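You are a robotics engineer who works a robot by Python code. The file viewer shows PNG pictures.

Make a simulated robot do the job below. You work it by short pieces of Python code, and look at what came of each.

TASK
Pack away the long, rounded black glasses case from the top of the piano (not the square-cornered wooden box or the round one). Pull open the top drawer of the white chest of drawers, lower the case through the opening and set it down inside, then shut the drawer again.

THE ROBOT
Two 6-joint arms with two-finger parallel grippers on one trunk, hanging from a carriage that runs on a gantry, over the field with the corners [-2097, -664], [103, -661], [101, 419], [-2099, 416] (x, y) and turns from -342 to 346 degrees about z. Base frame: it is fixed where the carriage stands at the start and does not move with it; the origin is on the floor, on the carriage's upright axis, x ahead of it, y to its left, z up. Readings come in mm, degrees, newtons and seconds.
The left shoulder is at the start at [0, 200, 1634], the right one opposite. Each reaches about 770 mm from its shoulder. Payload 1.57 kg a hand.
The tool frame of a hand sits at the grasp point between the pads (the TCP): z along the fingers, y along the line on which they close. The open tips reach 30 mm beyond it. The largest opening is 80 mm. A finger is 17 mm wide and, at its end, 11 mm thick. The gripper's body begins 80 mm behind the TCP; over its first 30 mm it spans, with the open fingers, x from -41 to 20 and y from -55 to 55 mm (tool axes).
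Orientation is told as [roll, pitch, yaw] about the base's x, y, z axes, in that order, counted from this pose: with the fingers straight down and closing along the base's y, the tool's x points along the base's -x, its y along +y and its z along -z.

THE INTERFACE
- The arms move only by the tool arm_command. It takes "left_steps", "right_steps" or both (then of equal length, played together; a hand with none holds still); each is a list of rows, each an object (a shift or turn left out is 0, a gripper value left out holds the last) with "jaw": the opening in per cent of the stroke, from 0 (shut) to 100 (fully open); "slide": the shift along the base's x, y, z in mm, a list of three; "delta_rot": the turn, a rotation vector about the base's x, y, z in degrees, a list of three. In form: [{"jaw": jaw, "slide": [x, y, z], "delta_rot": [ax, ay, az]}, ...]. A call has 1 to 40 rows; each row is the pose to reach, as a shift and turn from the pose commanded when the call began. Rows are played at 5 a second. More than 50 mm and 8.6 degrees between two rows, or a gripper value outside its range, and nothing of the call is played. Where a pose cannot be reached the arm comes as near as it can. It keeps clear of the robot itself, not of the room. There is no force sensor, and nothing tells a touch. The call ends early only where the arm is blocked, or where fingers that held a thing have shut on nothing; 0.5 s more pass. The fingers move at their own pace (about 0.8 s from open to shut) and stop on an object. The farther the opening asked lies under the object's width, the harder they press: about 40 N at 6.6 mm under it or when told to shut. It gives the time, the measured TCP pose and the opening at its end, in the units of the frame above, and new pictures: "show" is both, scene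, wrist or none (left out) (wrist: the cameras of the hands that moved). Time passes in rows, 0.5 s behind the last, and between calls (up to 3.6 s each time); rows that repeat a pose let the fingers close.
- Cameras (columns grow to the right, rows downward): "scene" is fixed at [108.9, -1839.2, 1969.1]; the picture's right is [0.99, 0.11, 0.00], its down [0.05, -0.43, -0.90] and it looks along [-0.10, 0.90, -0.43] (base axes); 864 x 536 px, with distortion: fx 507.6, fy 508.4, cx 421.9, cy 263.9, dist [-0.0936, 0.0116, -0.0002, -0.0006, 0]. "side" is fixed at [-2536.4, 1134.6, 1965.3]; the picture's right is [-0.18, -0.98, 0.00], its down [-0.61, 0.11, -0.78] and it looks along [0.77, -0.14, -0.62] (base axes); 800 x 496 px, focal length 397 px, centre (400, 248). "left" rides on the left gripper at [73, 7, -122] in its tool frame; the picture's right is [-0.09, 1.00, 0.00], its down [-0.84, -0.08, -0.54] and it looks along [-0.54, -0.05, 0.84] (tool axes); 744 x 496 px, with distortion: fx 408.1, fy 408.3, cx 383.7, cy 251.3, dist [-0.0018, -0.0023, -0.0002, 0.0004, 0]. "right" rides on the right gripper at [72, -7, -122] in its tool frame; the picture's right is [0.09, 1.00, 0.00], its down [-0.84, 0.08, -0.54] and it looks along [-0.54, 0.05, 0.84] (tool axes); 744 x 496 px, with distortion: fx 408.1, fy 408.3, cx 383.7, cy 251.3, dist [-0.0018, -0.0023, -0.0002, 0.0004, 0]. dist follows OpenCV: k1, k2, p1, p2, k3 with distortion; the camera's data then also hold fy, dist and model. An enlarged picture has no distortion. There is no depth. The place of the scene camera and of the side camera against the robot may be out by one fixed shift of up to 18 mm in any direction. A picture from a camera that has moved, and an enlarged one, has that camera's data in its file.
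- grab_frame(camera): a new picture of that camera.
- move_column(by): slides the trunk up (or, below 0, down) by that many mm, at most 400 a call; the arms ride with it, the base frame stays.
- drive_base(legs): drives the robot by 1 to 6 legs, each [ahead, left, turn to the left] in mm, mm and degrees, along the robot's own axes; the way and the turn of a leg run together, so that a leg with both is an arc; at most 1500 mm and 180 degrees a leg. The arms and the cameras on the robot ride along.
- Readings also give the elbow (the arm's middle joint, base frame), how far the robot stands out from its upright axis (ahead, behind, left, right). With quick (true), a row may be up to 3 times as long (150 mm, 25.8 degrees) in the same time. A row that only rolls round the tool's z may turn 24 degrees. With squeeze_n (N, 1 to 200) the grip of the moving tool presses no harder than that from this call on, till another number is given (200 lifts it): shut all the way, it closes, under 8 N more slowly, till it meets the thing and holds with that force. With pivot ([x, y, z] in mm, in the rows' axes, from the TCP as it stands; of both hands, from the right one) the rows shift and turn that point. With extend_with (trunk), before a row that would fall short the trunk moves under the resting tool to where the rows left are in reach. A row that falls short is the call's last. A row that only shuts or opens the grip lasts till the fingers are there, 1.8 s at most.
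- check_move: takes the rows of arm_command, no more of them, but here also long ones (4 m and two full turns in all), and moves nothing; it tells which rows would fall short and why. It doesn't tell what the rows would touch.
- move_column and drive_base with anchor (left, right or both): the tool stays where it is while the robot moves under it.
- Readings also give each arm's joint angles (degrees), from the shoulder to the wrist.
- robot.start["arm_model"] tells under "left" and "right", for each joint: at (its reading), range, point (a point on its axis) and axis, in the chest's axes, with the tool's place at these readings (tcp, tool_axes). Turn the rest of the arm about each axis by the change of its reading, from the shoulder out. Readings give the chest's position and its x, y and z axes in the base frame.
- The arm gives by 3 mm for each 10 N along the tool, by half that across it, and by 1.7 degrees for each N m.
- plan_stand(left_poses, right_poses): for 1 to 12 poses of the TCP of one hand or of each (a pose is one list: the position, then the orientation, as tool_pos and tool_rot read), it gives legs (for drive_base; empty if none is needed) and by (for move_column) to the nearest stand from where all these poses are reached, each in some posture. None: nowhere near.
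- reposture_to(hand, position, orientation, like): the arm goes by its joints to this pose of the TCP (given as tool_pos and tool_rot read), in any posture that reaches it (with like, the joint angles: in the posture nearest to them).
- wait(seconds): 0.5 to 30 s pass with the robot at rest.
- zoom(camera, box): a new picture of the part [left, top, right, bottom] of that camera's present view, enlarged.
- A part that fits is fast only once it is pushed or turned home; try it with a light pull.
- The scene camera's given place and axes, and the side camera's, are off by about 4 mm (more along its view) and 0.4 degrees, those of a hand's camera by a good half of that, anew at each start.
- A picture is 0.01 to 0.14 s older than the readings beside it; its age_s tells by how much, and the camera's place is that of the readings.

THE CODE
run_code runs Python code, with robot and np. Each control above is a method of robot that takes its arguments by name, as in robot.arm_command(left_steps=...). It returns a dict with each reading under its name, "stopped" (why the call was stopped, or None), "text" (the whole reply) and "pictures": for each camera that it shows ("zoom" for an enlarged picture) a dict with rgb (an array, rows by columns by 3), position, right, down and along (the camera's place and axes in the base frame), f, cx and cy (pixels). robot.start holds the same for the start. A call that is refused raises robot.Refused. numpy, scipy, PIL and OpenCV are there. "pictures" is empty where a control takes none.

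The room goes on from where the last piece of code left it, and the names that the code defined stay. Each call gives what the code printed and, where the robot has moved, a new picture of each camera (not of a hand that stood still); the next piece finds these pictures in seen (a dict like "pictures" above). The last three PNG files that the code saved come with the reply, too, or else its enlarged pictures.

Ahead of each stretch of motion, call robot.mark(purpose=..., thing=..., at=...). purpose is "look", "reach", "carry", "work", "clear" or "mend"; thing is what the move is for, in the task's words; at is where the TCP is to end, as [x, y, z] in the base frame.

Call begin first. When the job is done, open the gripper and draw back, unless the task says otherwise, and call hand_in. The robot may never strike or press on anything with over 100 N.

Request:
begin()

```text
The code runs in /workdir/runs/start0.
clock: 0.0
left_tool_pos: [335.1, -15.0, 1043.8]
left_tool_rot: [0.1, -0.1, -0.1]
left_gripper_width: 80.2
left_joint angles: [-32.8, 45.4, 0.0, 5.1, 0.0, -50.5, 32.8]
left_elbow: [203.7, 66.2, 1444.4]
right_tool_pos: [320.2, -348.2, 1000.2]
right_tool_rot: [0.0, 0.0, 0.0]
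right_gripper_width: 79.9
right_joint angles: [24.9, 29.7, 0.0, 25.3, 0.0, -55.0, -24.9]
right_elbow: [162.9, -274.9, 1388.6]
trunk travel left (down, up): [-633.0, 3.0]
robot x, y, heading: [-2.1, 0.7, 0.0]
stands out: [387.0, 94.0, 287.0, 403.0]
chest position: [-0.5, 0.4, 1633.7]
chest axes: [[1.0, 0.0, 0.0], [0.0, 1.0, 0.0], [0.0, 0.0, 1.0]]
at 0 s; pictures: scene, right, left, side
```

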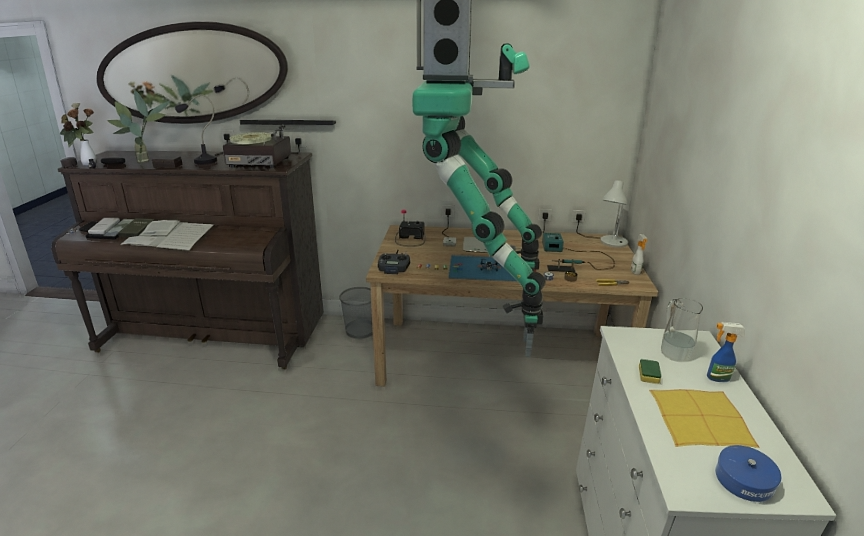

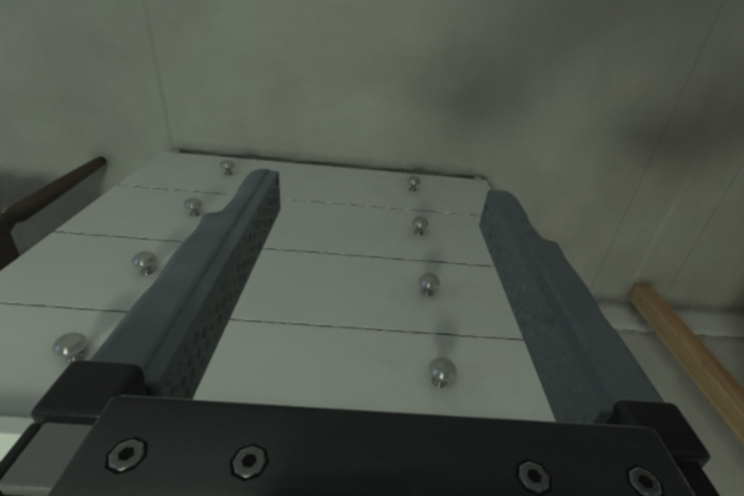

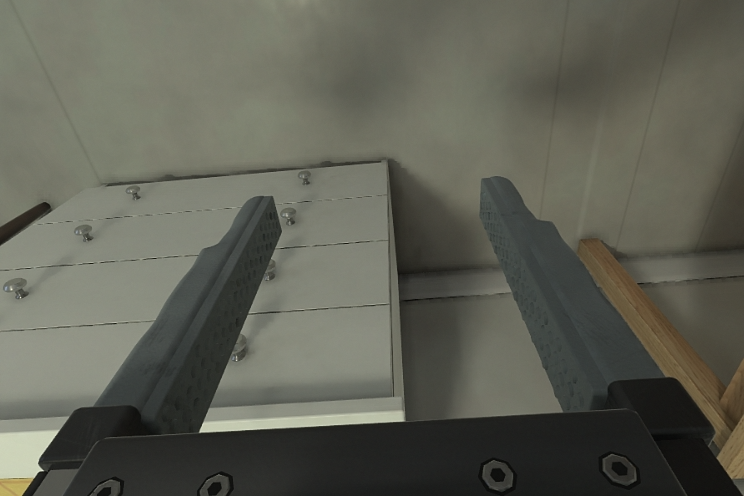

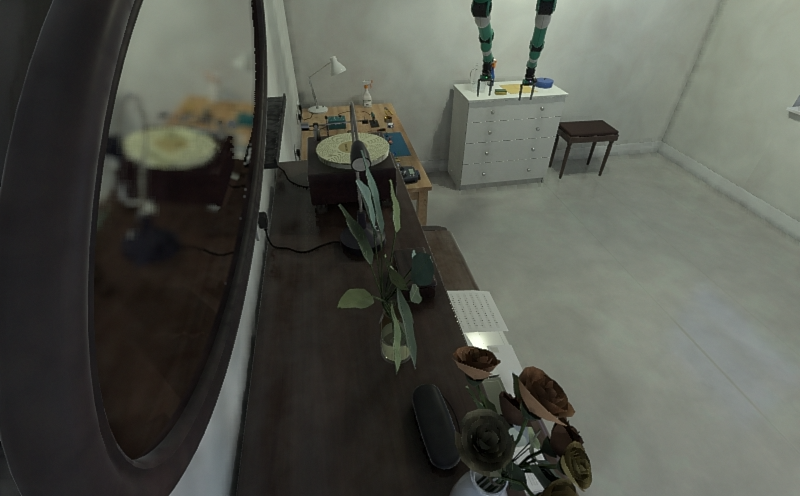

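```python
print(robot.start.keys())
print(robot.start["arm_model"])
for k,v in robot.start['pictures'].items():
    print(k,{a:b for a,b in v.items() if a!='rgb'})
z1=robot.zoom(camera='scene',box=[50,90,210,190])
z2=robot.zoom(camera='side',box=[350,330,600,496])
z3=robot.zoom(camera='side',box=[435,65,595,195])
for z in (z1,z2,z3):
    print({a:b for a,b in z['pictures']['zoom'].items() if a!='rgb'}, z['pictures']['zoom']['rgb'].shape)
```

```text
dict_keys(['stopped', 'text', 'clock', 'left_tool_pos', 'left_tool_rot', 'left_gripper_width', 'left_joint angles', 'left_elbow', 'right_tool_pos', 'right_tool_rot', 'right_gripper_width', 'right_joint angles', 'right_elbow', 'trunk travel left (down, up)', 'robot x, y, heading', 'stands out', 'chest position', 'chest axes', 'pictures', 'arm_model'])
{'left': {'at': [-32.76, 45.4, 0.0, 5.11, 0.0, -50.52, 32.76], 'range': [[-107.0, 107.0], [-66.0, 124.0], [0.0, 0.0], [2.0, 147.0], [-164.0, 164.0], [-55.0, 115.0], [-172.0, 172.0]], 'point': [[0.0, 199.6, 95.2], [0.0, 199.6, 0.0], [54.4, 164.6, -63.8], [201.1, 70.2, -188.9], [232.0, 50.2, -262.5], [335.8, -16.5, -364.2], [335.8, -16.5, -434.2]], 'axis': [[0.0, 0.0, 1.0], [-0.5412, -0.8409, 0.0], [0.0, 0.0, 0.0], [-0.5412, -0.8409, 0.0], [-0.649, 0.4176, 0.6359], [-0.5412, -0.8409, 0.0], [0.0001, -0.0001, 1.0]], 'slides': [False, False, False, False, False, False, False], 'tcp': [335.8, -16.5, -589.2], 'tool_axes': [[-1.0, 0.0, 0.0001], [0.0, 1.0, 0.0001], [-0.0001, 0.0001, -1.0]]}, 'right': {'at': [24.92, 29.72, 0.0, 25.28, -0.01, -55.0, -24.92], 'range': [[-107.0, 107.0], [-66.0, 124.0], [0.0, 0.0], [2.0, 147.0], [-164.0, 164.0], [-55.0, 115.0], [-172.0, 172.0]], 'point': [[0.0, -199.6, 95.2], [0.0, -199.6, 0.0], [40.9, -218.6, -78.9], [162.5, -275.1, -246.5], [201.0, -293.0,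 -317.0], [319.8, -348.2, -408.7], [319.8, -348.2, -478.7]], 'axis': [[0.0, 0.0, -1.0], [-0.4214, -0.9069, 0.0], [0.0, 0.0, 0.0], [-0.4214, -0.9069, 0.0], [0.7429, -0.3452, -0.5735], [-0.4213, -0.9069, 0.0001], [0.0, -0.0001, -1.0]], 'slides': [False, False, False, False, False, False, False], 'tcp': [319.8, -348.2, -633.7], 'tool_axes': [[-1.0, 0.0, 0.0], [0.0, 1.0, -0.0001], [0.0, -0.0001, -1.0]]}}
scene {'position': array([  108.9, -1839.2,  1969.1]), 'right': array([0.9936, 0.113 , 0.    ]), 'down': array([ 0.0484, -0.4253, -0.9038]), 'along': array([-0.1021,  0.898 , -0.428 ]), 'f': 507.6, 'cx': 421.9, 'cy': 263.9, 'fy': 508.4, 'dist': array([-0.0936,  0.0116, -0.0002, -0.0006,  0.    ]), 'model': 'radial', 'age_s': 0.039}
right {'position': array([ 246.7, -354.7, 1122. ]), 'right': array([-0.0929,  0.9956, -0.    ]), 'down': array([0.8371, 0.0781, 0.5414]), 'along': array([ 0.539 ,  0.0503, -0.8408]), 'f': 408.1, 'cx': 383.7, 'cy': 251.3, 'fy': 408.3, 'dist': array([-0.0018, -0.0023, -0.0002,  0.0004,  0.    ]), 'model': 'radial', 'age_s': 0.024}
left {'position': array([ 263.6,  -10.3, 1165.9]), 'right': array([ 9.290e-02,  9.956e-01, -6.000e-04]), 'down': array([ 0.8369, -0.0778,  0.5418]), 'along': array([ 0.5394, -0.0509, -0.8405]), 'f': 408.1, 'cx': 383.7, 'cy': 251.3, 'fy': 408.3, 'dist': array([-0.0018, -0.0023, -0.0002,  0.0004,  0.    ]), 'model': 'radial', 'age_s': 0.036}
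side {'position': array([-2536.4,  1134.6,  1965.3]), 'right': array([-0.1802, -0.9836,  0.    ]), 'down': array([-0.613 ,  0.1123, -0.7821]), 'along': array([ 0.7693, -0.1409, -0.6232]), 'f': 396.8, 'cx': 400.0, 'cy': 248.0, 'age_s': 0.021}
{'position': array([  108.9, -1839.2,  1969.1]), 'right': array([0.9936, 0.113 , 0.    ]), 'down': array([ 0.0484, -0.4253, -0.9038]), 'along': array([-0.1021,  0.898 , -0.428 ]), 'f': 2429.4, 'cx': 1896.3, 'cy': 891.1, 'age_s': 0.039} (538, 864, 3)
{'position': array([-2536.4,  1134.6,  1965.3]), 'right': array([-0.1802, -0.9836,  0.    ]), 'down': array([-0.613 ,  0.1123, -0.7821]), 'along': array([ 0.7693, -0.1409, -0.6232]), 'f': 1185.5, 'cx': 175.9, 'cy': -245.0, 'age_s': 0.021} (496, 800, 3)
{'position': array([-2536.4,  1134.6,  1965.3]), 'right': array([-0.1802, -0.9836,  0.    ]), 'down': array([-0.613 ,  0.1123, -0.7821]), 'along': array([ 0.7693, -0.1409, -0.6232]), 'f': 1513.8, 'cx': -38.8, 'cy': 698.2, 'age_s': 0.021} (496, 800, 3)
at 0 s; pictures: 002_zoom.png, 003_zoom.png, 004_zoom.png
```

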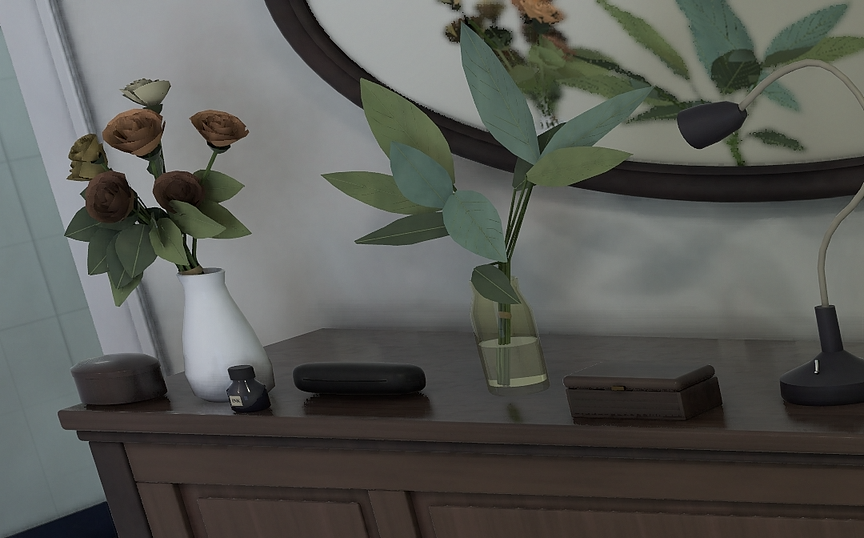

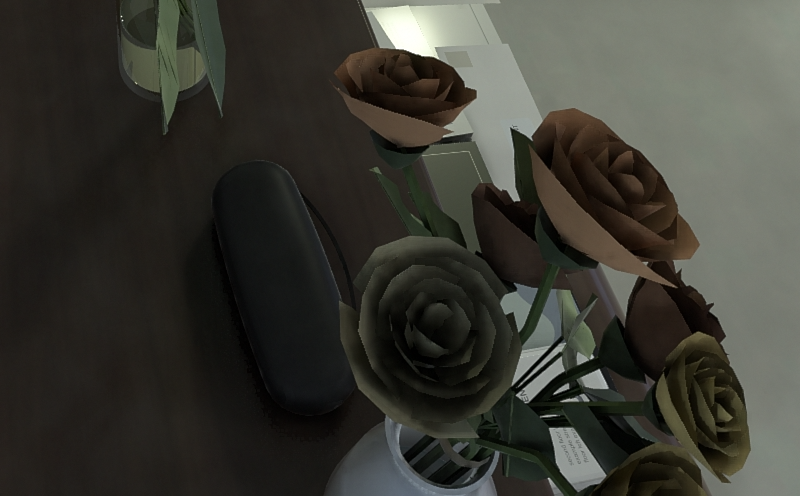

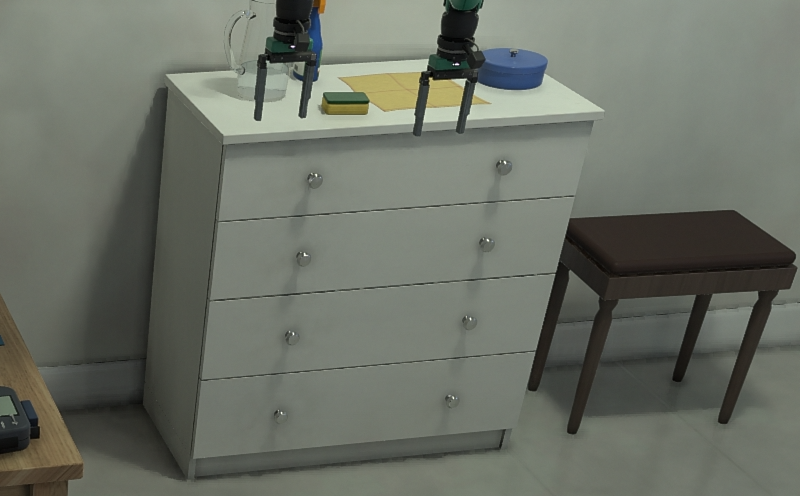

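```python
import cv2
from scipy.spatial.transform import Rotation as Rot
from PIL import Image
np.set_printoptions(precision=1,suppress=True)
def ray(p,u,v):
    if 'dist' in p and p.get('dist') is not None:
        K=np.array([[p['f'],0,p['cx']],[0,p.get('fy',p['f']),p['cy']],[0,0,1]])
        x,y=cv2.undistortPoints(np.array([[[u,v]]],float),K,np.array(p['dist'],float))[0,0]
    else:
        x=(u-p['cx'])/p['f'];y=(v-p['cy'])/p.get('fy',p['f'])
    d=x*np.array(p['right'])+y*np.array(p['down'])+np.array(p['along'])
    return np.array(p['position'],float),d/np.linalg.norm(d)
def tri(*obs):
    A=np.zeros((3,3));b=np.zeros(3);R=[]
    for p,u,v in obs:
        o,d=ray(p,u,v);M=np.eye(3)-np.outer(d,d);A+=M;b+=M@o;R.append((o,M))
    X=np.linalg.solve(A,b)
    return X,np.array([np.linalg.norm(M@(X-o)) for o,M in R])
def onz(p,u,v,z):
    o,d=ray(p,u,v);return o+d*(z-o[2])/d[2]
def onplane(p,u,v,P,n):
    o,d=ray(p,u,v);return o+d*np.dot(np.array(P)-o,n)/np.dot(d,n)
def proj(p,X):
    q=np.array(X,float)-p['position']
    c=np.array([q@p['right'],q@p['down'],q@p['along']])
    if p.get('dist') is not None:
        K=np.array([[p['f'],0,p['cx']],[0,p.get('fy',p['f']),p['cy']],[0,0,1]])
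        return cv2.projectPoints(c[None],np.zeros(3),np.zeros(3),K,np.array(p['dist'],float))[0][0,0]
    return np.array([p['cx']+p['f']*c[0]/c[2],p['cy']+p['f']*c[1]/c[2]])
def Z(cam,box):
    return robot.zoom(camera=cam,box=box)['pictures']['zoom']
S0=robot.start['pictures']
P1,P2,P3=[z['pictures']['zoom'] for z in (z1,z2,z3)]
P4=Z('scene',[560,310,720,420])
P5=Z('scene',[560,425,730,536])
P6=Z('right',[380,320,500,410])
```

```text
at 0 s; pictures: 005_zoom.png, 006_zoom.png, 007_zoom.png
```

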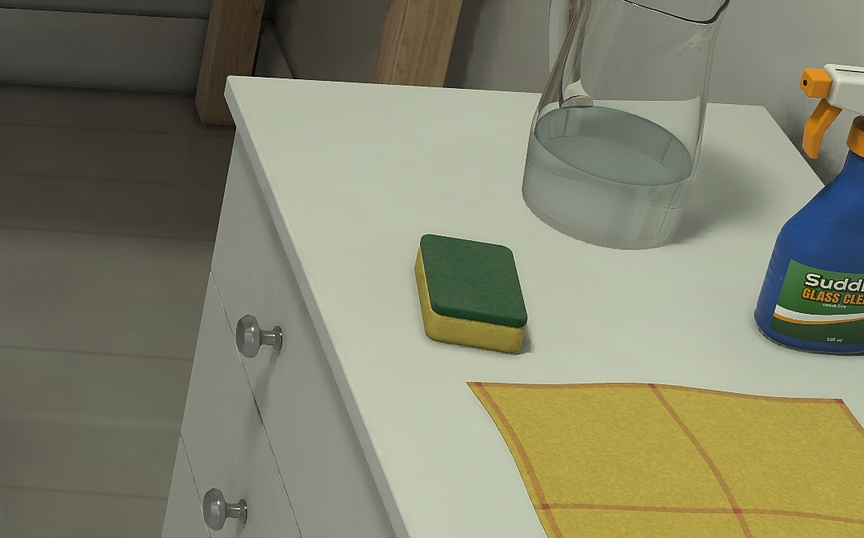

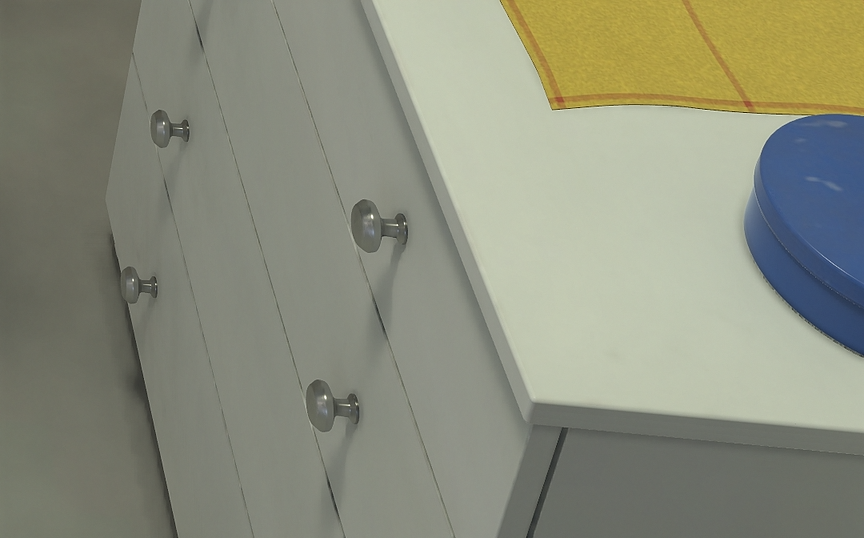

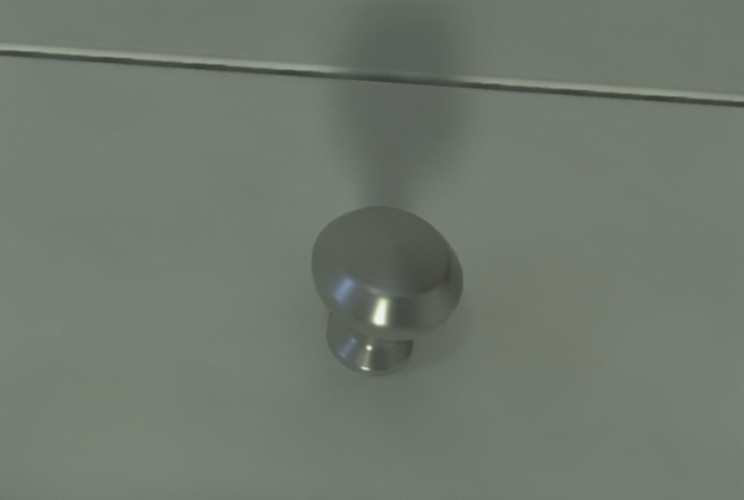

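```python
P7=Z('left',[180,300,300,390])
P8=Z('right',[20,300,140,390])
print('knobL', tri((P4,248,336),(P3,315,180),(P6,387,272)))
print('knobL', tri((P4,248,336),(P6,387,272)))
print('knobL', tri((P4,248,336),(P3,315,180)))
print('knobR', tri((P5,366,226),(P3,504,167),(S0['right'],70,346)))
print('knobR', tri((P5,366,226),(P3,504,167)))
print('knob L2', tri((P4,214,509),(P3,304,258),(S0['right'],429,283)))
print('knob L3', tri((P5,161,128),(P3,292,337),(S0['right'],420,224),(S0['left'],288,214)))
print('knob L3 hands', tri((S0['right'],420,224),(S0['left'],288,214)))
print('knob L4 hands', tri((S0['right'],413,182),(S0['left'],304,176)))
print('knob R2 hands', tri((S0['right'],144,261),(S0['left'],15,286)))
print('knob R2', tri((P5,320,405),(P3,487,243),(S0['right'],144,261),(S0['left'],15,286)))
print('top corner FL', tri((P4,228,76),(P3,223,136)))
print('top corner FR', tri((P5,533,403),(P3,604,111)))
print('top corner BL', tri((P4,764,106),(P3,166,74)))
print('case', tri((P1,360,375),(P2,285,285)))
```

```text
knobL (array([ 630.4, -248.1,  765.3]), array([10. ,  1.3, 11.2]))
knobL (array([ 629.9, -248.8,  766.8]), array([10.6, 10.6]))
knobL (array([ 626.6, -249.6,  761.2]), array([4.4, 4.4]))
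knobR (array([ 633.6, -700.9,  764.9]), array([ 9.3,  1.8, 10.9]))
knobR (array([ 628. , -701.8,  762.4]), array([3.4, 3.4]))
knob L2 (array([ 632.2, -248.4,  583.7]), array([10.9,  1.9, 12.6]))
knob L3 (array([ 637.4, -249. ,  387.7]), array([13.7,  3.8,  8.3, 11. ]))
knob L3 hands (array([ 636.4, -245.9,  407.9]), array([2.7, 2.7]))
knob L4 hands (array([ 637.1, -247.4,  198.6]), array([3.7, 3.7]))
knob R2 hands (array([ 635.1, -691.1,  601.9]), array([2.3, 2.3]))
knob R2 (array([ 636.8, -702.6,  586.5]), array([12.6,  2.9,  7. ,  9.6]))
top corner FL (array([639.4, -27.1, 867.8]), array([3.5, 3.5]))
top corner FR (array([ 641.7, -923.8,  871. ]), array([2.4, 2.4]))
top corner BL (array([1082.2,  -28.7,  870.9]), array([3.8, 3.8]))
case (array([-2180.9,   998.3,  1239.5]), array([1.9, 1.9]))
at 0 s; pictures: 008_zoom.png, 009_zoom.png
```

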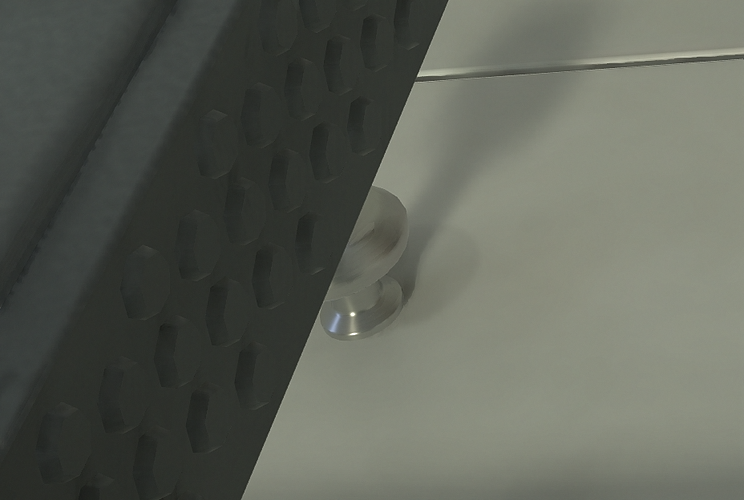

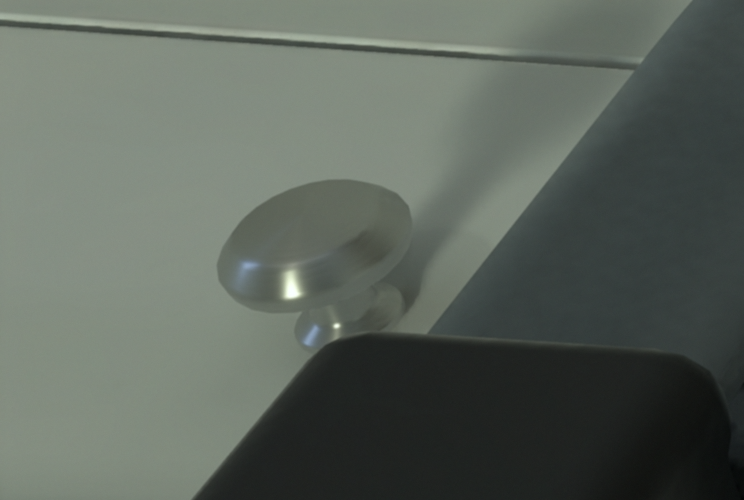

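```python
P9=Z('scene',[490,295,580,365])
P10=Z('side',[465,60,555,110])
for nm,c in (('L',[335.1,-15,1013.8]),('R',[320.2,-348.2,970.2])):
    for s in (-1,1):
        X=np.array(c)+[0,s*45.5,0]
        print(nm,s,proj(P9,X),proj(P10,X))
print('base L', tri((P6,370,340),(P7,361,305)))
```

```text
L -1 [392.1  -7.3] [203.5 331.2]
L 1 [378.6 -88.1] [100.2 337.4]
R -1 [408.8 435.8] [571.6 366.1]
R 1 [392.5 322. ] [471.9 372.4]
base L (array([ 658.7, -245.3,  777. ]), array([1.9, 1.9]))
at 0 s; pictures: 010_zoom.png, 011_zoom.png
```

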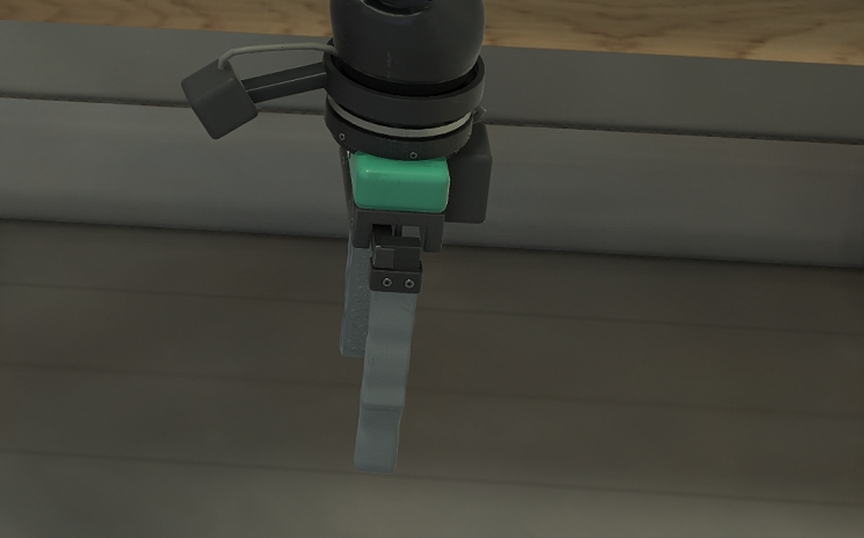

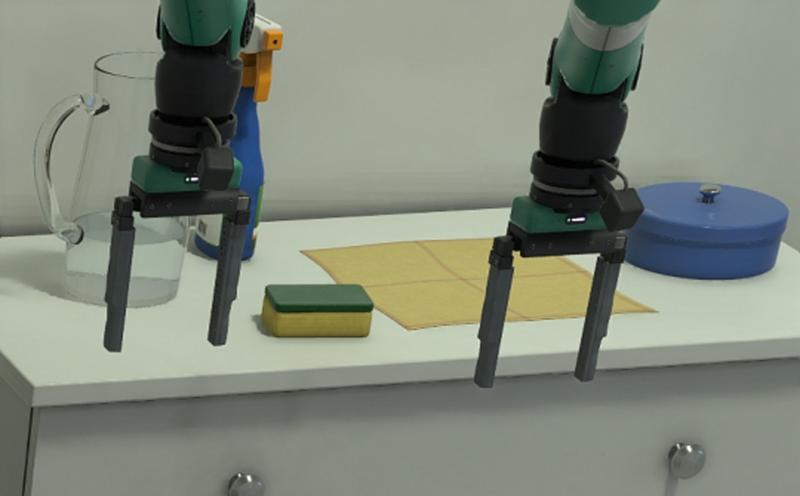

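```python
print(tri((P9,375,468),(P10,584,379)), 'true', [320.2,-393.7,970.2])
print(tri((P9,359,354),(P10,484,386)), 'true', [320.2,-302.7,970.2])
P11=Z('scene',[85,140,145,180])
P12=Z('side',[330,150,480,380])
P13=Z('scene',[40,130,340,380])
```

```text
(array([ 307.1, -402.3,  960.7]), array([2.7, 2.7])) true [320.2, -393.7, 970.2]
(array([ 306.7, -311. ,  960. ]), array([2.9, 2.9])) true [320.2, -302.7, 970.2]
at 0 s; pictures: 012_zoom.png, 013_zoom.png, 014_zoom.png
```

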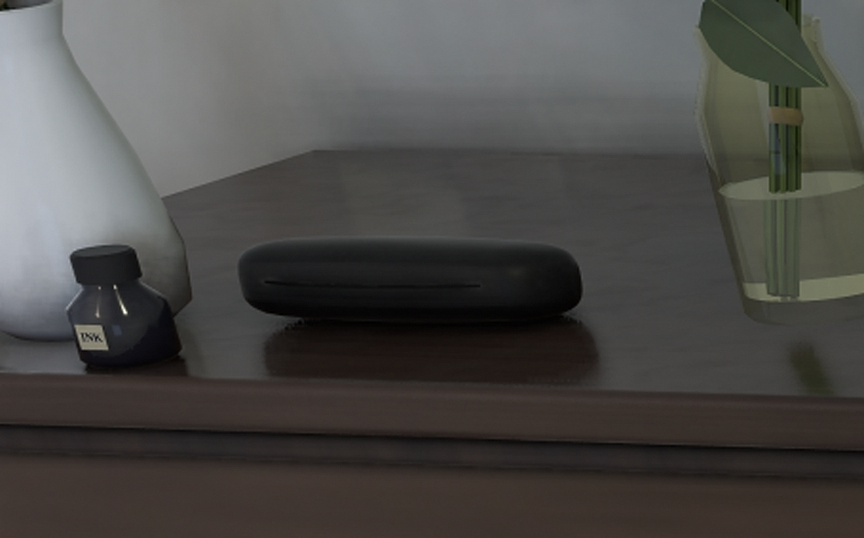

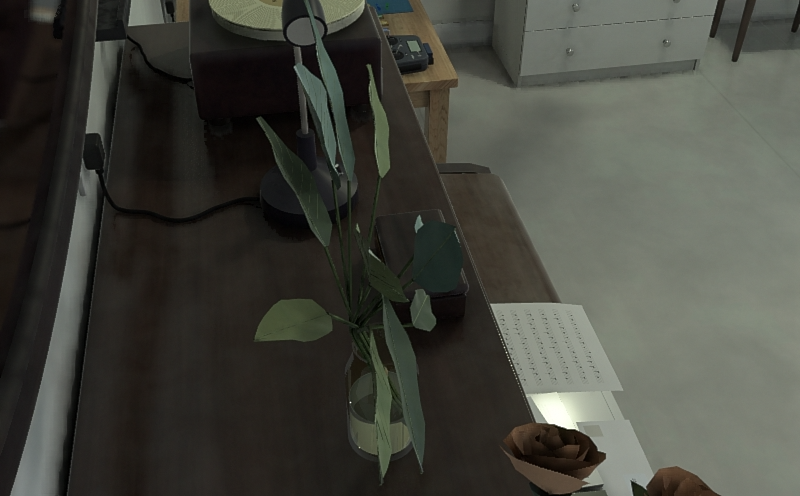

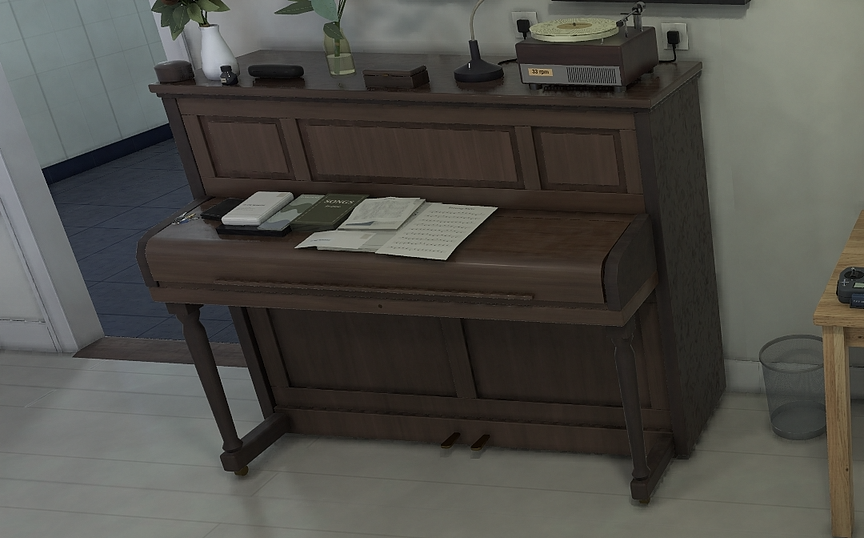

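```python
OFF=np.array([11,7,11.])
def T(*o):
    X,e=tri(*o);return X+OFF,e
print('leaf tip1',T((P1,322,175),(P12,382,484)))
print('leaf tip1b',T((P1,322,175),(P12,423,473)))
print('leaf tip2',T((P1,355,242),(P12,382,484)))
print('leaf tip2b',T((P1,355,242),(P12,423,473)))
print('leaf3',T((P1,362,78),(P12,255,340)))
print('leaf4',T((P1,392,144),(P12,432,330)))
print('rose right',T((P1,220,128),(P2,405,92)))
print('rose big',T((P1,134,130),(P2,615,185)))
print('rose green',T((P1,147,92),(P2,435,330)))
print('rose dark right',T((P1,178,188),(P2,520,235)))
print('vase mouth',T((P1,201,272),(P2,443,450)))
print('glass vase bottom',T((P1,518,388),(P12,381,432)))
print('lamp base',T((P1,828,350),(P12,307,168)))
# case
for z in (1225,1235,1245):
    print(z,[onz(P2,u,v,z)+OFF for u,v in ((252,160),(316,415),(236,300),(335,275))])
    print('  ',[onz(P11,u,v,z)+OFF for u,v in ((239,275),(582,280))])
for z in (1210,1220,1230):
    print(z,'edge',[onz(P1,u,v,z)+OFF for u,v in ((58,411),(863,432),(324,329))],[onz(P12,u,v,z)+OFF for u,v in ((440,175),(528,410),(122,50),(68,490))])
```

```text
leaf tip1 (array([-2207.4,  1084.2,  1486.7]), array([5.3, 5.3]))
leaf tip1b (array([-2197.3,  1060.4,  1487.1]), array([2.3, 2.3]))
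leaf tip2 (array([-2165.8,  1070.8,  1411.1]), array([14., 14.]))
leaf tip2b (array([-2154.3,  1043.5,  1412. ]), array([5.3, 5.3]))
leaf3 (array([-2171.9,  1153.6,  1597.5]), array([6.2, 6.2]))
leaf4 (array([-2090.1,  1040.2,  1522.2]), array([14.8, 14.8]))
rose right (array([-2250.5,   990.1,  1555.2]), array([4.6, 4.6]))
rose big (array([-2308.5,   925.5,  1560. ]), array([4.6, 4.6]))
rose green (array([-2362.4,  1023.1,  1590.8]), array([4.2, 4.2]))
rose dark right (array([-2287.1,   941.7,  1490.7]), array([4.9, 4.9]))
vase mouth (array([-2324. ,   977.2,  1381.8]), array([2.1, 2.1]))
glass vase bottom (array([-1980.7,  1045. ,  1233. ]), array([7.6, 7.6]))
lamp base (array([-1570.3,  1077. ,  1286.7]), array([7.3, 7.3]))
1225 [array([-2069.5,  1003.9,  1236. ]), array([-2241. ,  1005.5,  1236. ]), array([-2165.1,  1036.8,  1236. ]), array([-2160.5,   970.3,  1236. ])]
   [array([-2296.2,  1041.5,  1236. ]), array([-2118.4,  1051.1,  1236. ])]
1235 [array([-2075.7,  1005.7,  1246. ]), array([-2244.8,  1007.3,  1246. ]), array([-2169.9,  1038.2,  1246. ]), array([-2165.5,   972.6,  1246. ])]
   [array([-2263.7,  1002.9,  1246. ]), array([-2088.4,  1012.3,  1246. ])]
1245 [array([-2081.8,  1007.6,  1256. ]), array([-2248.7,  1009.2,  1256. ]), array([-2174.8,  1039.6,  1256. ]), array([-2170.4,   974.9,  1256. ])]
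   [array([-2231.2,   964.3,  1256. ]), array([-2058.3,   973.6,  1256. ])]
1210 edge [array([-2508.5,   896.7,  1221. ]), array([-1455.7,   913.5,  1221. ]), array([-2503.2,  1369.7,  1221. ])] [array([-1521. ,   880.4,  1221. ]), array([-1964.5,   884.1,  1221. ]), array([-1031.3,  1372. ,  1221. ]), array([-1977.2,  1369.5,  1221. ])]
1220 edge [array([-2473.8,   860.8,  1231. ]), array([-1434.9,   877.3,  1231. ]), array([-2468.6,  1327.6,  1231. ])] [array([-1534.3,   883.8,  1231. ]), array([-1971.9,   887.5,  1231. ]), array([-1051. ,  1368.9,  1231. ]), array([-1984.4,  1366.5,  1231. ])]
1230 edge [array([-2439.2,   824.8,  1241. ]), array([-1414.2,   841.1,  1241. ]), array([-2434.1,  1285.4,  1241. ])] [array([-1547.6,   887.3,  1241. ]), array([-1979.3,   890.9,  1241. ]), array([-1070.8,  1365.9,  1241. ]), array([-1991.7,  1363.5,  1241. ])]
at 0 s; pictures: none, as the robot has not moved
```

```python
P14=Z('scene',[400,70,600,360])
P15=Z('scene',[55,92,175,167])
P16=Z('side',[335,255,505,385])
```

```text
at 0 s; pictures: 015_zoom.png, 016_zoom.png, 017_zoom.png
```

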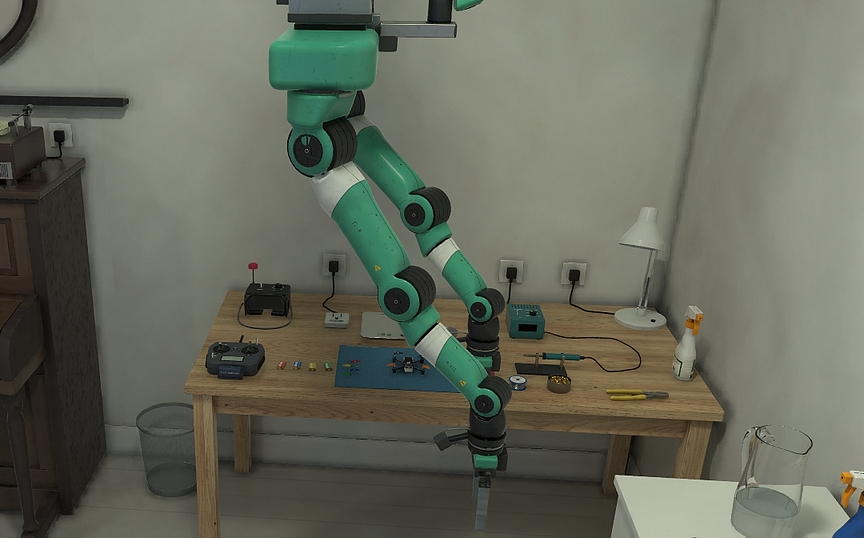

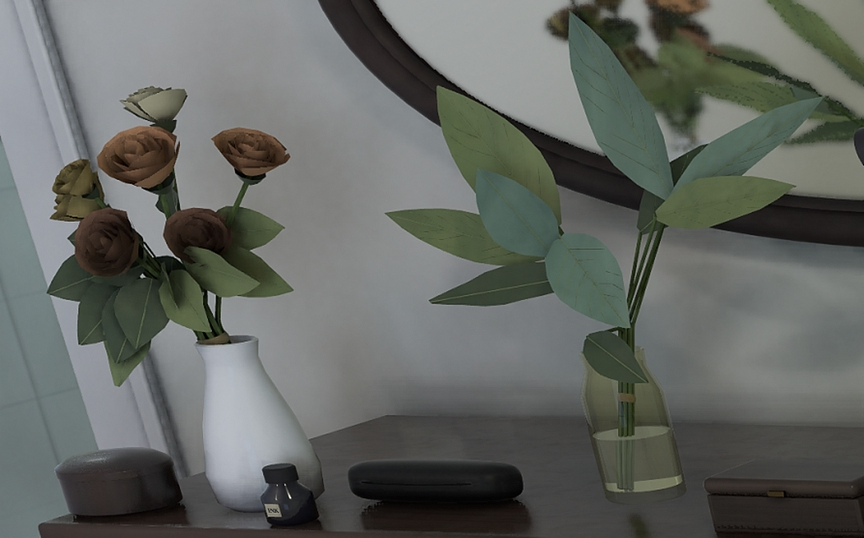

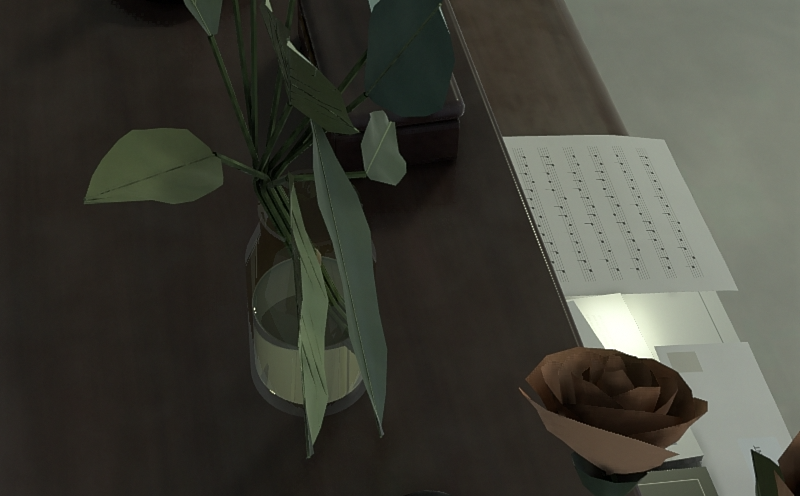

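```python
def sres(a,b):
    o1,d1=ray(*a);o2,d2=ray(*b);n=np.cross(d1,d2);n/=np.linalg.norm(n);return (o2-o1)@n
print('ref',sres((P1,201,272),(P2,443,450)),sres((P1,360,375),(P2,285,285)),sres((P1,220,128),(P2,405,92)),sres((P1,828,350),(P12,307,168)), sres((P15,632,434),(P16,305,303)))
sc={'A lightgreen-left':(386,213),'B darkgreen-left':(429,301),'C big green':(439,86),'D teal small':(479,169),'E teal big':(628,328),'F dark low':(645,382),'G teal top':(571,12),'H teal right':(822,97),'I green right':(795,186)}
sd={'a light':(P16,309,459),'b teal':(P16,382,438),'c greenleft':(P16,85,203),'d small':(P16,398,185),'d2':(P16,383,112),'e dark':(P16,358,132),'e2':(P16,288,42),'f darkteal':(P12,455,228),'f2':(P16,450,100),'g':(P12,258,118),'h':(P12,296,65),'i':(P12,369,65),'j':(P12,305,0)}
for k,(u,v) in sc.items():
    print(k)
    for k2,o in sd.items():
        r=sres((P15,u,v),o)
        if abs(r)<35: print('    ',k2,round(r,1),T((P15,u,v),o)[0])
```

```text
ref -4.218721166498083 -3.855406216852122 -9.209090640692304 -14.594102002808423 -13.99731508973976
A lightgreen-left
     a light -10.3 [-2208.7  1085.3  1487. ]
     b teal 4.5 [-2198.2  1061.1  1487.5]
B darkgreen-left
     a light -28.0 [-2167.5  1071.9  1411.7]
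     b teal -10.9 [-2155.6  1044.3  1412.7]
C big green
     c greenleft -12.4 [-2172.5  1154.1  1597.2]
     d2 32.0 [-2120.7  1056.1  1596.4]
     e dark 31.2 [-2128.5  1066.8  1595.2]
     e2 -10.4 [-2113.5  1076.1  1606.7]
     f darkteal 15.6 [-2083.9  1020.1  1605.7]
D teal small
     d small 32.2 [-2091.7  1042.2  1524.6]
     d2 5.8 [-2071.6  1035.   1533. ]
     e dark 4.9 [-2080.4  1047.2  1531.4]
     f darkteal -12.4 [-2030.9   994.4  1545. ]
     f2 21.6 [-2060.1  1008.6  1532.6]
E teal big
     d2 3.2 [-1934.6  1001.2  1396.7]
     e dark 2.0 [-1945.3  1017.   1393.9]
     f darkteal -20.4 [-1884.7   949.3  1415.1]
     f2 23.7 [-1920.9   967.1  1397.5]
F dark low
     d small 16.5 [-1933.8   995.7  1343.8]
     d2 -19.8 [-1907.7   986.4  1357.1]
     e dark -21.2 [-1918.9  1003.   1353.9]
     f2 2.2 [-1893.2   950.4  1358.2]
G teal top
     g 4.6 [-2016.5  1141.2  1661.8]
     h -13.7 [-1984.7  1106.6  1673.1]
     i 13.0 [-1959.2  1056.7  1667.5]
H teal right
     h 35.0 [-1768.7  1104.2  1580.2]
     j -16.0 [-1734.1  1077.8  1605.5]
I green right
     g -24.8 [-1812.6  1134.3  1519.2]
     i -11.9 [-1740.   1016.1  1532.6]
at 0 s; pictures: none, as the robot has not moved
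```

```python
for uv in ((284,229),(293,291),(259,284)):
    for o in ((P2,372,170),(P2,410,180)):
        print(uv,o[1:],round(sres((P15,*uv),o),1),T((P15,*uv),o)[0])
print('B base',sres((P15,553,275),(P16,312,120)),T((P15,553,275),(P16,312,120)))
print('A base',sres((P15,540,255),(P16,293,183)),T((P15,540,255),(P16,293,183)))
print('D base',sres((P15,552,252),(P16,366,175)),T((P15,552,252),(P16,366,175)))
print('E base',sres((P15,562,235),(P16,368,95)),T((P15,562,235),(P16,368,95)))
print('ink',onz(P15,290,520,1217)+OFF,'round',onz(P15,122,503,1217)+OFF,'vase',onz(P15,265,497,1217)+OFF)
AM=robot.start['arm_model']
def fk(h,q,full=False):
    m=AM[h];R=np.eye(3);t=np.zeros(3);pts=[]
    for i in range(7):
        p=np.array(m['point'][i]);a=np.array(m['axis'][i],float)
        pts.append(R@p+t)
        if np.linalg.norm(a)<.5: continue
        Ri=Rot.from_rotvec(a/np.linalg.norm(a)*np.radians(q[i]-m['at'][i])).as_matrix()
        t=R@(p-Ri@p)+t;R=R@Ri
    P=R@np.array(m['tcp'])+t;A=R@np.array(m['tool_axes']).T
    return (P,A,pts) if full else (P,A)
R0=np.diag([-1.,1,-1])
def rpy2R(r): return Rot.from_euler('xyz',r,degrees=True).as_matrix()@R0
def R2rpy(R): return Rot.from_matrix(R@R0.T).as_euler('xyz',degrees=True)
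def Rz(a): return Rot.from_euler('z',a,degrees=True).as_matrix()
def Ry(a): return Rot.from_euler('y',a,degrees=True).as_matrix()
def Rx(a): return Rot.from_euler('x',a,degrees=True).as_matrix()
from scipy.optimize import least_squares
IDX=[0,1,3,4,5,6]
def ik(h,P,R,stand,q0):
    # stand = x,y,z,heading of the chest
    C=Rz(stand[3]);Pl=C.T@(np.array(P)-np.array(stand[:3]));Rl=C.T@R
    rg=np.array(AM[h]['range'])[IDX]
    def f(x):
        q=np.zeros(7);q[IDX]=x;p,A=fk(h,q)
        return np.r_[p-Pl,200*Rot.from_matrix(A@Rl.T).as_rotvec()]
    s=least_squares(f,np.clip(np.array(q0,float)[IDX],rg[:,0]+.01,rg[:,1]-.01),bounds=(rg[:,0],rg[:,1]))
    q=np.zeros(7);q[IDX]=s.x
    return q,np.linalg.norm(s.fun),np.min(np.minimum(s.x-rg[:,0],rg[:,1]-s.x))
print(fk('left',robot.start['left_joint angles']))
```

```text
(284, 229) (372, 170) -10.6 [-2242.7   993.9  1485.4]
(284, 229) (410, 180) 5.3 [-2243.5   982.7  1484.7]
(293, 291) (372, 170) -30.1 [-2222.    973.6  1435.9]
(293, 291) (410, 180) -12.5 [-2222.8   961.3  1435. ]
(259, 284) (372, 170) -52.2 [-2237.4   970.   1446.2]
(259, 284) (410, 180) -35.0 [-2237.9   957.8  1445. ]
B base -33.38602200188366 (array([-2007.7,  1041.2,  1448.4]), array([16.7, 16.7]))
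A base -12.844454580661983 (array([-2043.2,  1063.4,  1455.9]), array([6.4, 6.4]))
D base 17.815686101236846 (array([-2026. ,  1035.8,  1454.7]), array([8.9, 8.9]))
E base 7.742102211757085 (array([-1998.7,  1025.9,  1475.2]), array([3.9, 3.9]))
ink [-2261.1   913.9  1228. ] round [-2470.1   956.7  1228. ] vase [-2350.4   994.5  1228. ]
(array([ 335.7,  -16.7, -589.2]), array([[-1., -0.,  0.],
       [ 0.,  1.,  0.],
       [-0.,  0., -1.]]))
at 0 s; pictures: none, as the robot has not moved
```

```python
print(sres((P15,259,284),(P2,512,128)),T((P15,259,284),(P2,512,128)))
def ony(p,u,v,y): return onplane(p,u,v,[0,y-OFF[1],0],np.array([0,1.,0]))+OFF
def leaf(poly,u0,y0,u1,y1):
    m=np.zeros((540,864),np.uint8);cv2.fillPoly(m,[np.array(poly,np.int32)],1)
    vs,us=np.nonzero(m[::8,::8]);pts=[(u*8,v*8) for u,v in zip(us,vs)]+list(poly)
    return np.array([ony(P15,u,v,y0+(y1-y0)*(u-u0)/(u1-u0)) for u,v in pts])
def sph(c,r,n=120):
    i=np.arange(n)+.5;ph=np.arccos(1-2*i/n);th=np.pi*(1+5**.5)*i
    return np.array(c)+r*np.c_[np.cos(th)*np.sin(ph),np.sin(th)*np.sin(ph),np.cos(ph)]
def cyl(c,r,z0,z1):
    return np.array([[c[0]+r*np.cos(a),c[1]+r*np.sin(a),z] for a in np.linspace(0,2*np.pi,24,endpoint=False) for z in np.arange(z0,z1+1,10)])
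OB={'A':leaf([(386,213),(430,208),(480,215),(540,255),(490,265),(440,252)],386,1085,540,1063),
'B':leaf([(429,301),(490,272),(545,260),(600,275),(553,294),(490,306)],429,1044,600,1041),
'C':leaf([(439,86),(500,115),(550,165),(561,228),(480,190),(442,135)],439,1154,561,1090),
'D':leaf([(479,169),(520,180),(558,220),(550,255),(505,248),(477,210)],479,1020,558,1025),
'E':leaf([(562,235),(600,238),(625,280),(628,328),(580,315),(547,275)],547,1010,628,950),
'F':leaf([(586,334),(615,333),(645,382),(600,375),(583,355)],583,1010,645,960),
'r1':leaf([(284,229),(250,208),(218,210),(225,240),(255,248)],284,994,218,985),
'r2':leaf([(293,291),(260,256),(225,245),(230,280),(255,297)],293,961,225,970),
'r3':leaf([(259,284),(215,252),(183,248),(195,280),(225,297)],259,905,183,935),
'roseR':sph((-2250,990,1555),40),'roseBig':sph((-2308,925,1560),45),'roseDark':sph((-2287,942,1490),38),
'vase':cyl((-2335,985),52,1228,1380),'glass':cyl((-1981,1045),38,1228,1365),'ink':cyl((-2261,914),23,1228,1280),
'box':np.array([[x,y,1285] for x in np.arange(-1850,-1680,10) for y in np.arange(900,1020,10)])}
from scipy.spatial import cKDTree
OBP=np.vstack(list(OB.values()));OBN=sum([[k]*len(v) for k,v in OB.items()],[]);TREE=cKDTree(OBP)
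def hand_spheres(w=80,h='left'):
    S=[]
    for s in (-1,1):
        for z in np.arange(-75,26,10): S.append(('finger',0,s*(w/2+6),z,10))
        for z in (-88,-102):
            for x in (-10,10): S.append(('body',x,s*45,z,13));S.append(('body',x,s*22,z,13))
            S.append(('body',-29,s*22,z,14))
    for z in (-115,-135,-155,-175,-195): S.append(('ring',0,0,z,35))
    S.append(('wrist',0,0,-225,48))
    S.append(('cam',80,7 if h=='left' else -7,-133,22));S.append(('cam',50,5 if h=='left' else -5,-135,14))
    return [s[0] for s in S],np.array([s[1:] for s in S],float)
HN,HS=hand_spheres()
def clear(P,R,q=None,stand=None,h='left'):
    C=HS[:,:3]@R.T+P;r=HS[:,3].copy();N=list(HN)
    if q is not None:
        pts=fk(h,q,True)[2];W=[Rz(stand[3])@p+np.array(stand[:3]) for p in pts]
        ex=[W[3]+(W[5]-W[3])*t for t in np.linspace(0,1,9)]
        C=np.vstack([C,ex]);r=np.r_[r,[62]+[38]*8];N+=['elbow']+['fore']*8
    d,i=TREE.query(C);d=d-r;k=np.argmin(d)
    return round(d[k],1),N[k],OBN[i[k]]
def graspR(tx,ty,camplus):
    # hand leans toward +x by tx and toward -y by ty
    R=Rz(180)@R0 if camplus else R0
    return Rx(ty)@Ry(tx)@R
for cp in (0,1):
  for ty in (0,5,10):
    for tx in (0,10,17,24,30):
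        R=graspR(tx,ty,cp)
        P=np.array([-2168,1006,1246.])-18*R[:,2]
        print(cp,ty,tx,clear(P,R),clear(P+[0,0,45],R),clear(P+[0,-60,45],R),clear(P+[0,-110,45],R))
```

```text
-8.464583638825657 (array([-2211.1,   906.5,  1450.4]), array([4.2, 4.2]))
0 0 0 (np.float64(4.5), 'ring', 'B') (np.float64(-5.0), 'body', 'B') (np.float64(-10.8), 'cam', 'r2') (np.float64(-10.5), 'cam', 'r3')
0 0 10 (np.float64(2.8), 'ring', 'B') (np.float64(-4.5), 'body', 'B') (np.float64(2.3), 'cam', 'r2') (np.float64(-15.0), 'cam', 'r3')
0 0 17 (np.float64(-10.4), 'wrist', 'D') (np.float64(-9.6), 'wrist', 'D') (np.float64(18.6), 'cam', 'r2') (np.float64(-4.3), 'cam', 'r3')
0 0 24 (np.float64(-25.2), 'wrist', 'D') (np.float64(-32.5), 'wrist', 'D') (np.float64(26.3), 'wrist', 'D') (np.float64(15.6), 'cam', 'r3')
0 0 30 (np.float64(-29.6), 'wrist', 'D') (np.float64(-32.3), 'wrist', 'D') (np.float64(27.2), 'wrist', 'D') (np.float64(32.9), 'cam', 'r3')
0 5 0 (np.float64(18.0), 'ring', 'B') (np.float64(-6.2), 'body', 'B') (np.float64(1.7), 'cam', 'r2') (np.float64(1.6), 'cam', 'r3')
0 5 10 (np.float64(17.6), 'ring', 'B') (np.float64(-6.8), 'body', 'B') (np.float64(8.6), 'cam', 'r3') (np.float64(-4.5), 'cam', 'r3')
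0 5 17 (np.float64(1.2), 'wrist', 'D') (np.float64(-9.1), 'body', 'B') (np.float64(15.7), 'cam', 'r3') (np.float64(2.2), 'cam', 'r3')
0 5 24 (np.float64(-9.3), 'wrist', 'D') (np.float64(-14.1), 'wrist', 'D') (np.float64(28.1), 'cam', 'r3') (np.float64(19.2), 'cam', 'r3')
0 5 30 (np.float64(-12.2), 'wrist', 'D') (np.float64(-14.3), 'wrist', 'D') (np.float64(42.1), 'cam', 'r3') (np.float64(35.4), 'cam', 'r3')
0 10 0 (np.float64(17.4), 'cam', 'vase') (np.float64(1.1), 'cam', 'r2') (np.float64(-9.8), 'cam', 'r3') (np.float64(14.5), 'cam', 'r3')
0 10 10 (np.float64(14.3), 'cam', 'r2') (np.float64(1.1), 'body', 'B') (np.float64(-4.6), 'cam', 'r3') (np.float64(8.9), 'cam', 'r3')
0 10 17 (np.float64(17.8), 'wrist', 'D') (np.float64(-0.2), 'body', 'B') (np.float64(3.2), 'cam', 'r3') (np.float64(13.5), 'cam', 'r3')
0 10 24 (np.float64(8.7), 'wrist', 'D') (np.float64(-0.4), 'body', 'B') (np.float64(19.4), 'cam', 'r3') (np.float64(26.8), 'cam', 'r3')
0 10 30 (np.float64(5.9), 'wrist', 'D') (np.float64(-0.9), 'body', 'B') (np.float64(35.6), 'cam', 'r3') (np.float64(41.2), 'cam', 'r3')
1 0 0 (np.float64(4.5), 'ring', 'B') (np.float64(-5.0), 'body', 'B') (np.float64(7.4), 'wrist', 'roseR') (np.float64(13.5), 'ring', 'r3')
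1 0 10 (np.float64(2.8), 'ring', 'B') (np.float64(-4.5), 'body', 'B') (np.float64(40.2), 'body', 'B') (np.float64(39.8), 'ring', 'r3')
1 0 17 (np.float64(-10.4), 'wrist', 'D') (np.float64(-9.6), 'wrist', 'D') (np.float64(34.2), 'wrist', 'D') (np.float64(52.3), 'body', 'r3')
1 0 24 (np.float64(-25.2), 'wrist', 'D') (np.float64(-32.5), 'wrist', 'D') (np.float64(26.3), 'wrist', 'D') (np.float64(61.7), 'finger', 'ink')
1 0 30 (np.float64(-29.6), 'wrist', 'D') (np.float64(-32.3), 'wrist', 'D') (np.float64(27.2), 'wrist', 'D') (np.float64(61.1), 'finger', 'ink')
1 5 0 (np.float64(18.0), 'ring', 'B') (np.float64(-6.2), 'body', 'B') (np.float64(20.1), 'ring', 'r3') (np.float64(17.7), 'ring', 'r3')
1 5 10 (np.float64(17.6), 'ring', 'B') (np.float64(-6.8), 'body', 'B') (np.float64(41.3), 'body', 'r3') (np.float64(38.1), 'body', 'r3')
1 5 17 (np.float64(1.2), 'wrist', 'D') (np.float64(-9.1), 'body', 'B') (np.float64(49.4), 'body', 'B') (np.float64(50.3), 'body', 'r3')
1 5 24 (np.float64(-9.3), 'wrist', 'D') (np.float64(-14.1), 'wrist', 'D') (np.float64(45.6), 'wrist', 'D') (np.float64(62.3), 'finger', 'ink')
1 5 30 (np.float64(-12.2), 'wrist', 'D') (np.float64(-14.3), 'wrist', 'D') (np.float64(45.5), 'wrist', 'D') (np.float64(61.8), 'finger', 'ink')
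1 10 0 (np.float64(24.2), 'wrist', 'roseR') (np.float64(1.4), 'body', 'B') (np.float64(15.0), 'ring', 'r3') (np.float64(24.7), 'ring', 'r3')
1 10 10 (np.float64(28.2), 'body', 'B') (np.float64(1.1), 'body', 'B') (np.float64(41.0), 'ring', 'r3') (np.float64(38.5), 'body', 'r3')
1 10 17 (np.float64(17.8), 'wrist', 'D') (np.float64(-0.2), 'body', 'B') (np.float64(54.3), 'body', 'r3') (np.float64(50.6), 'body', 'r3')
1 10 24 (np.float64(8.7), 'wrist', 'D') (np.float64(-0.4), 'body', 'B') (np.float64(58.2), 'finger', 'ink') (np.float64(63.0), 'finger', 'ink')
1 10 30 (np.float64(5.9), 'wrist', 'D') (np.float64(-0.9), 'body', 'B') (np.float64(57.6), 'finger', 'ink') (np.float64(62.5), 'finger', 'ink')
at 0 s; pictures: none, as the robot has not moved
```

```python
for a in ((552,252),(562,235),(586,334),(628,328),(645,382),(479,169)):
    for b in ((368,95),(366,175),(405,165),(455,60),(440,5),(288,42),(358,132)):
        r=sres((P15,*a),(P16,*b))
        if -22<r<-4: print(a,b,round(r,1),T((P15,*a),(P16,*b))[0])
def save(p,name,g=1.0):
    im=(255*(p['rgb']/255.)**g).astype(np.uint8);Image.fromarray(im).save(name)
P17=Z('side',[375,378,505,478]);save(P17,'a.png',.55)
P18=Z('side',[355,235,455,315]);save(P18,'b.png',.55)
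P19=Z('scene',[120,100,175,150]);save(P19,'c.png',.8)
```

```text
(552, 252) (368, 95) -9.7 [-1999.4  1019.9  1465.9]
(552, 252) (440, 5) -18.8 [-1958.3   971.1  1477.7]
(586, 334) (366, 175) -10.2 [-1982.1  1015.8  1391.3]
(586, 334) (455, 60) -21.7 [-1927.5   950.3  1408.6]
(628, 328) (368, 95) -9.2 [-1930.5  1004.6  1400. ]
(628, 328) (440, 5) -19.5 [-1885.5   949.8  1414.7]
(645, 382) (455, 60) -13.0 [-1876.3   938.   1365.7]
(645, 382) (358, 132) -21.2 [-1918.9  1003.   1353.9]
(479, 169) (440, 5) -11.7 [-2031.6   994.9  1544.7]
at 0 s; pictures: a.png, b.png, c.png
```

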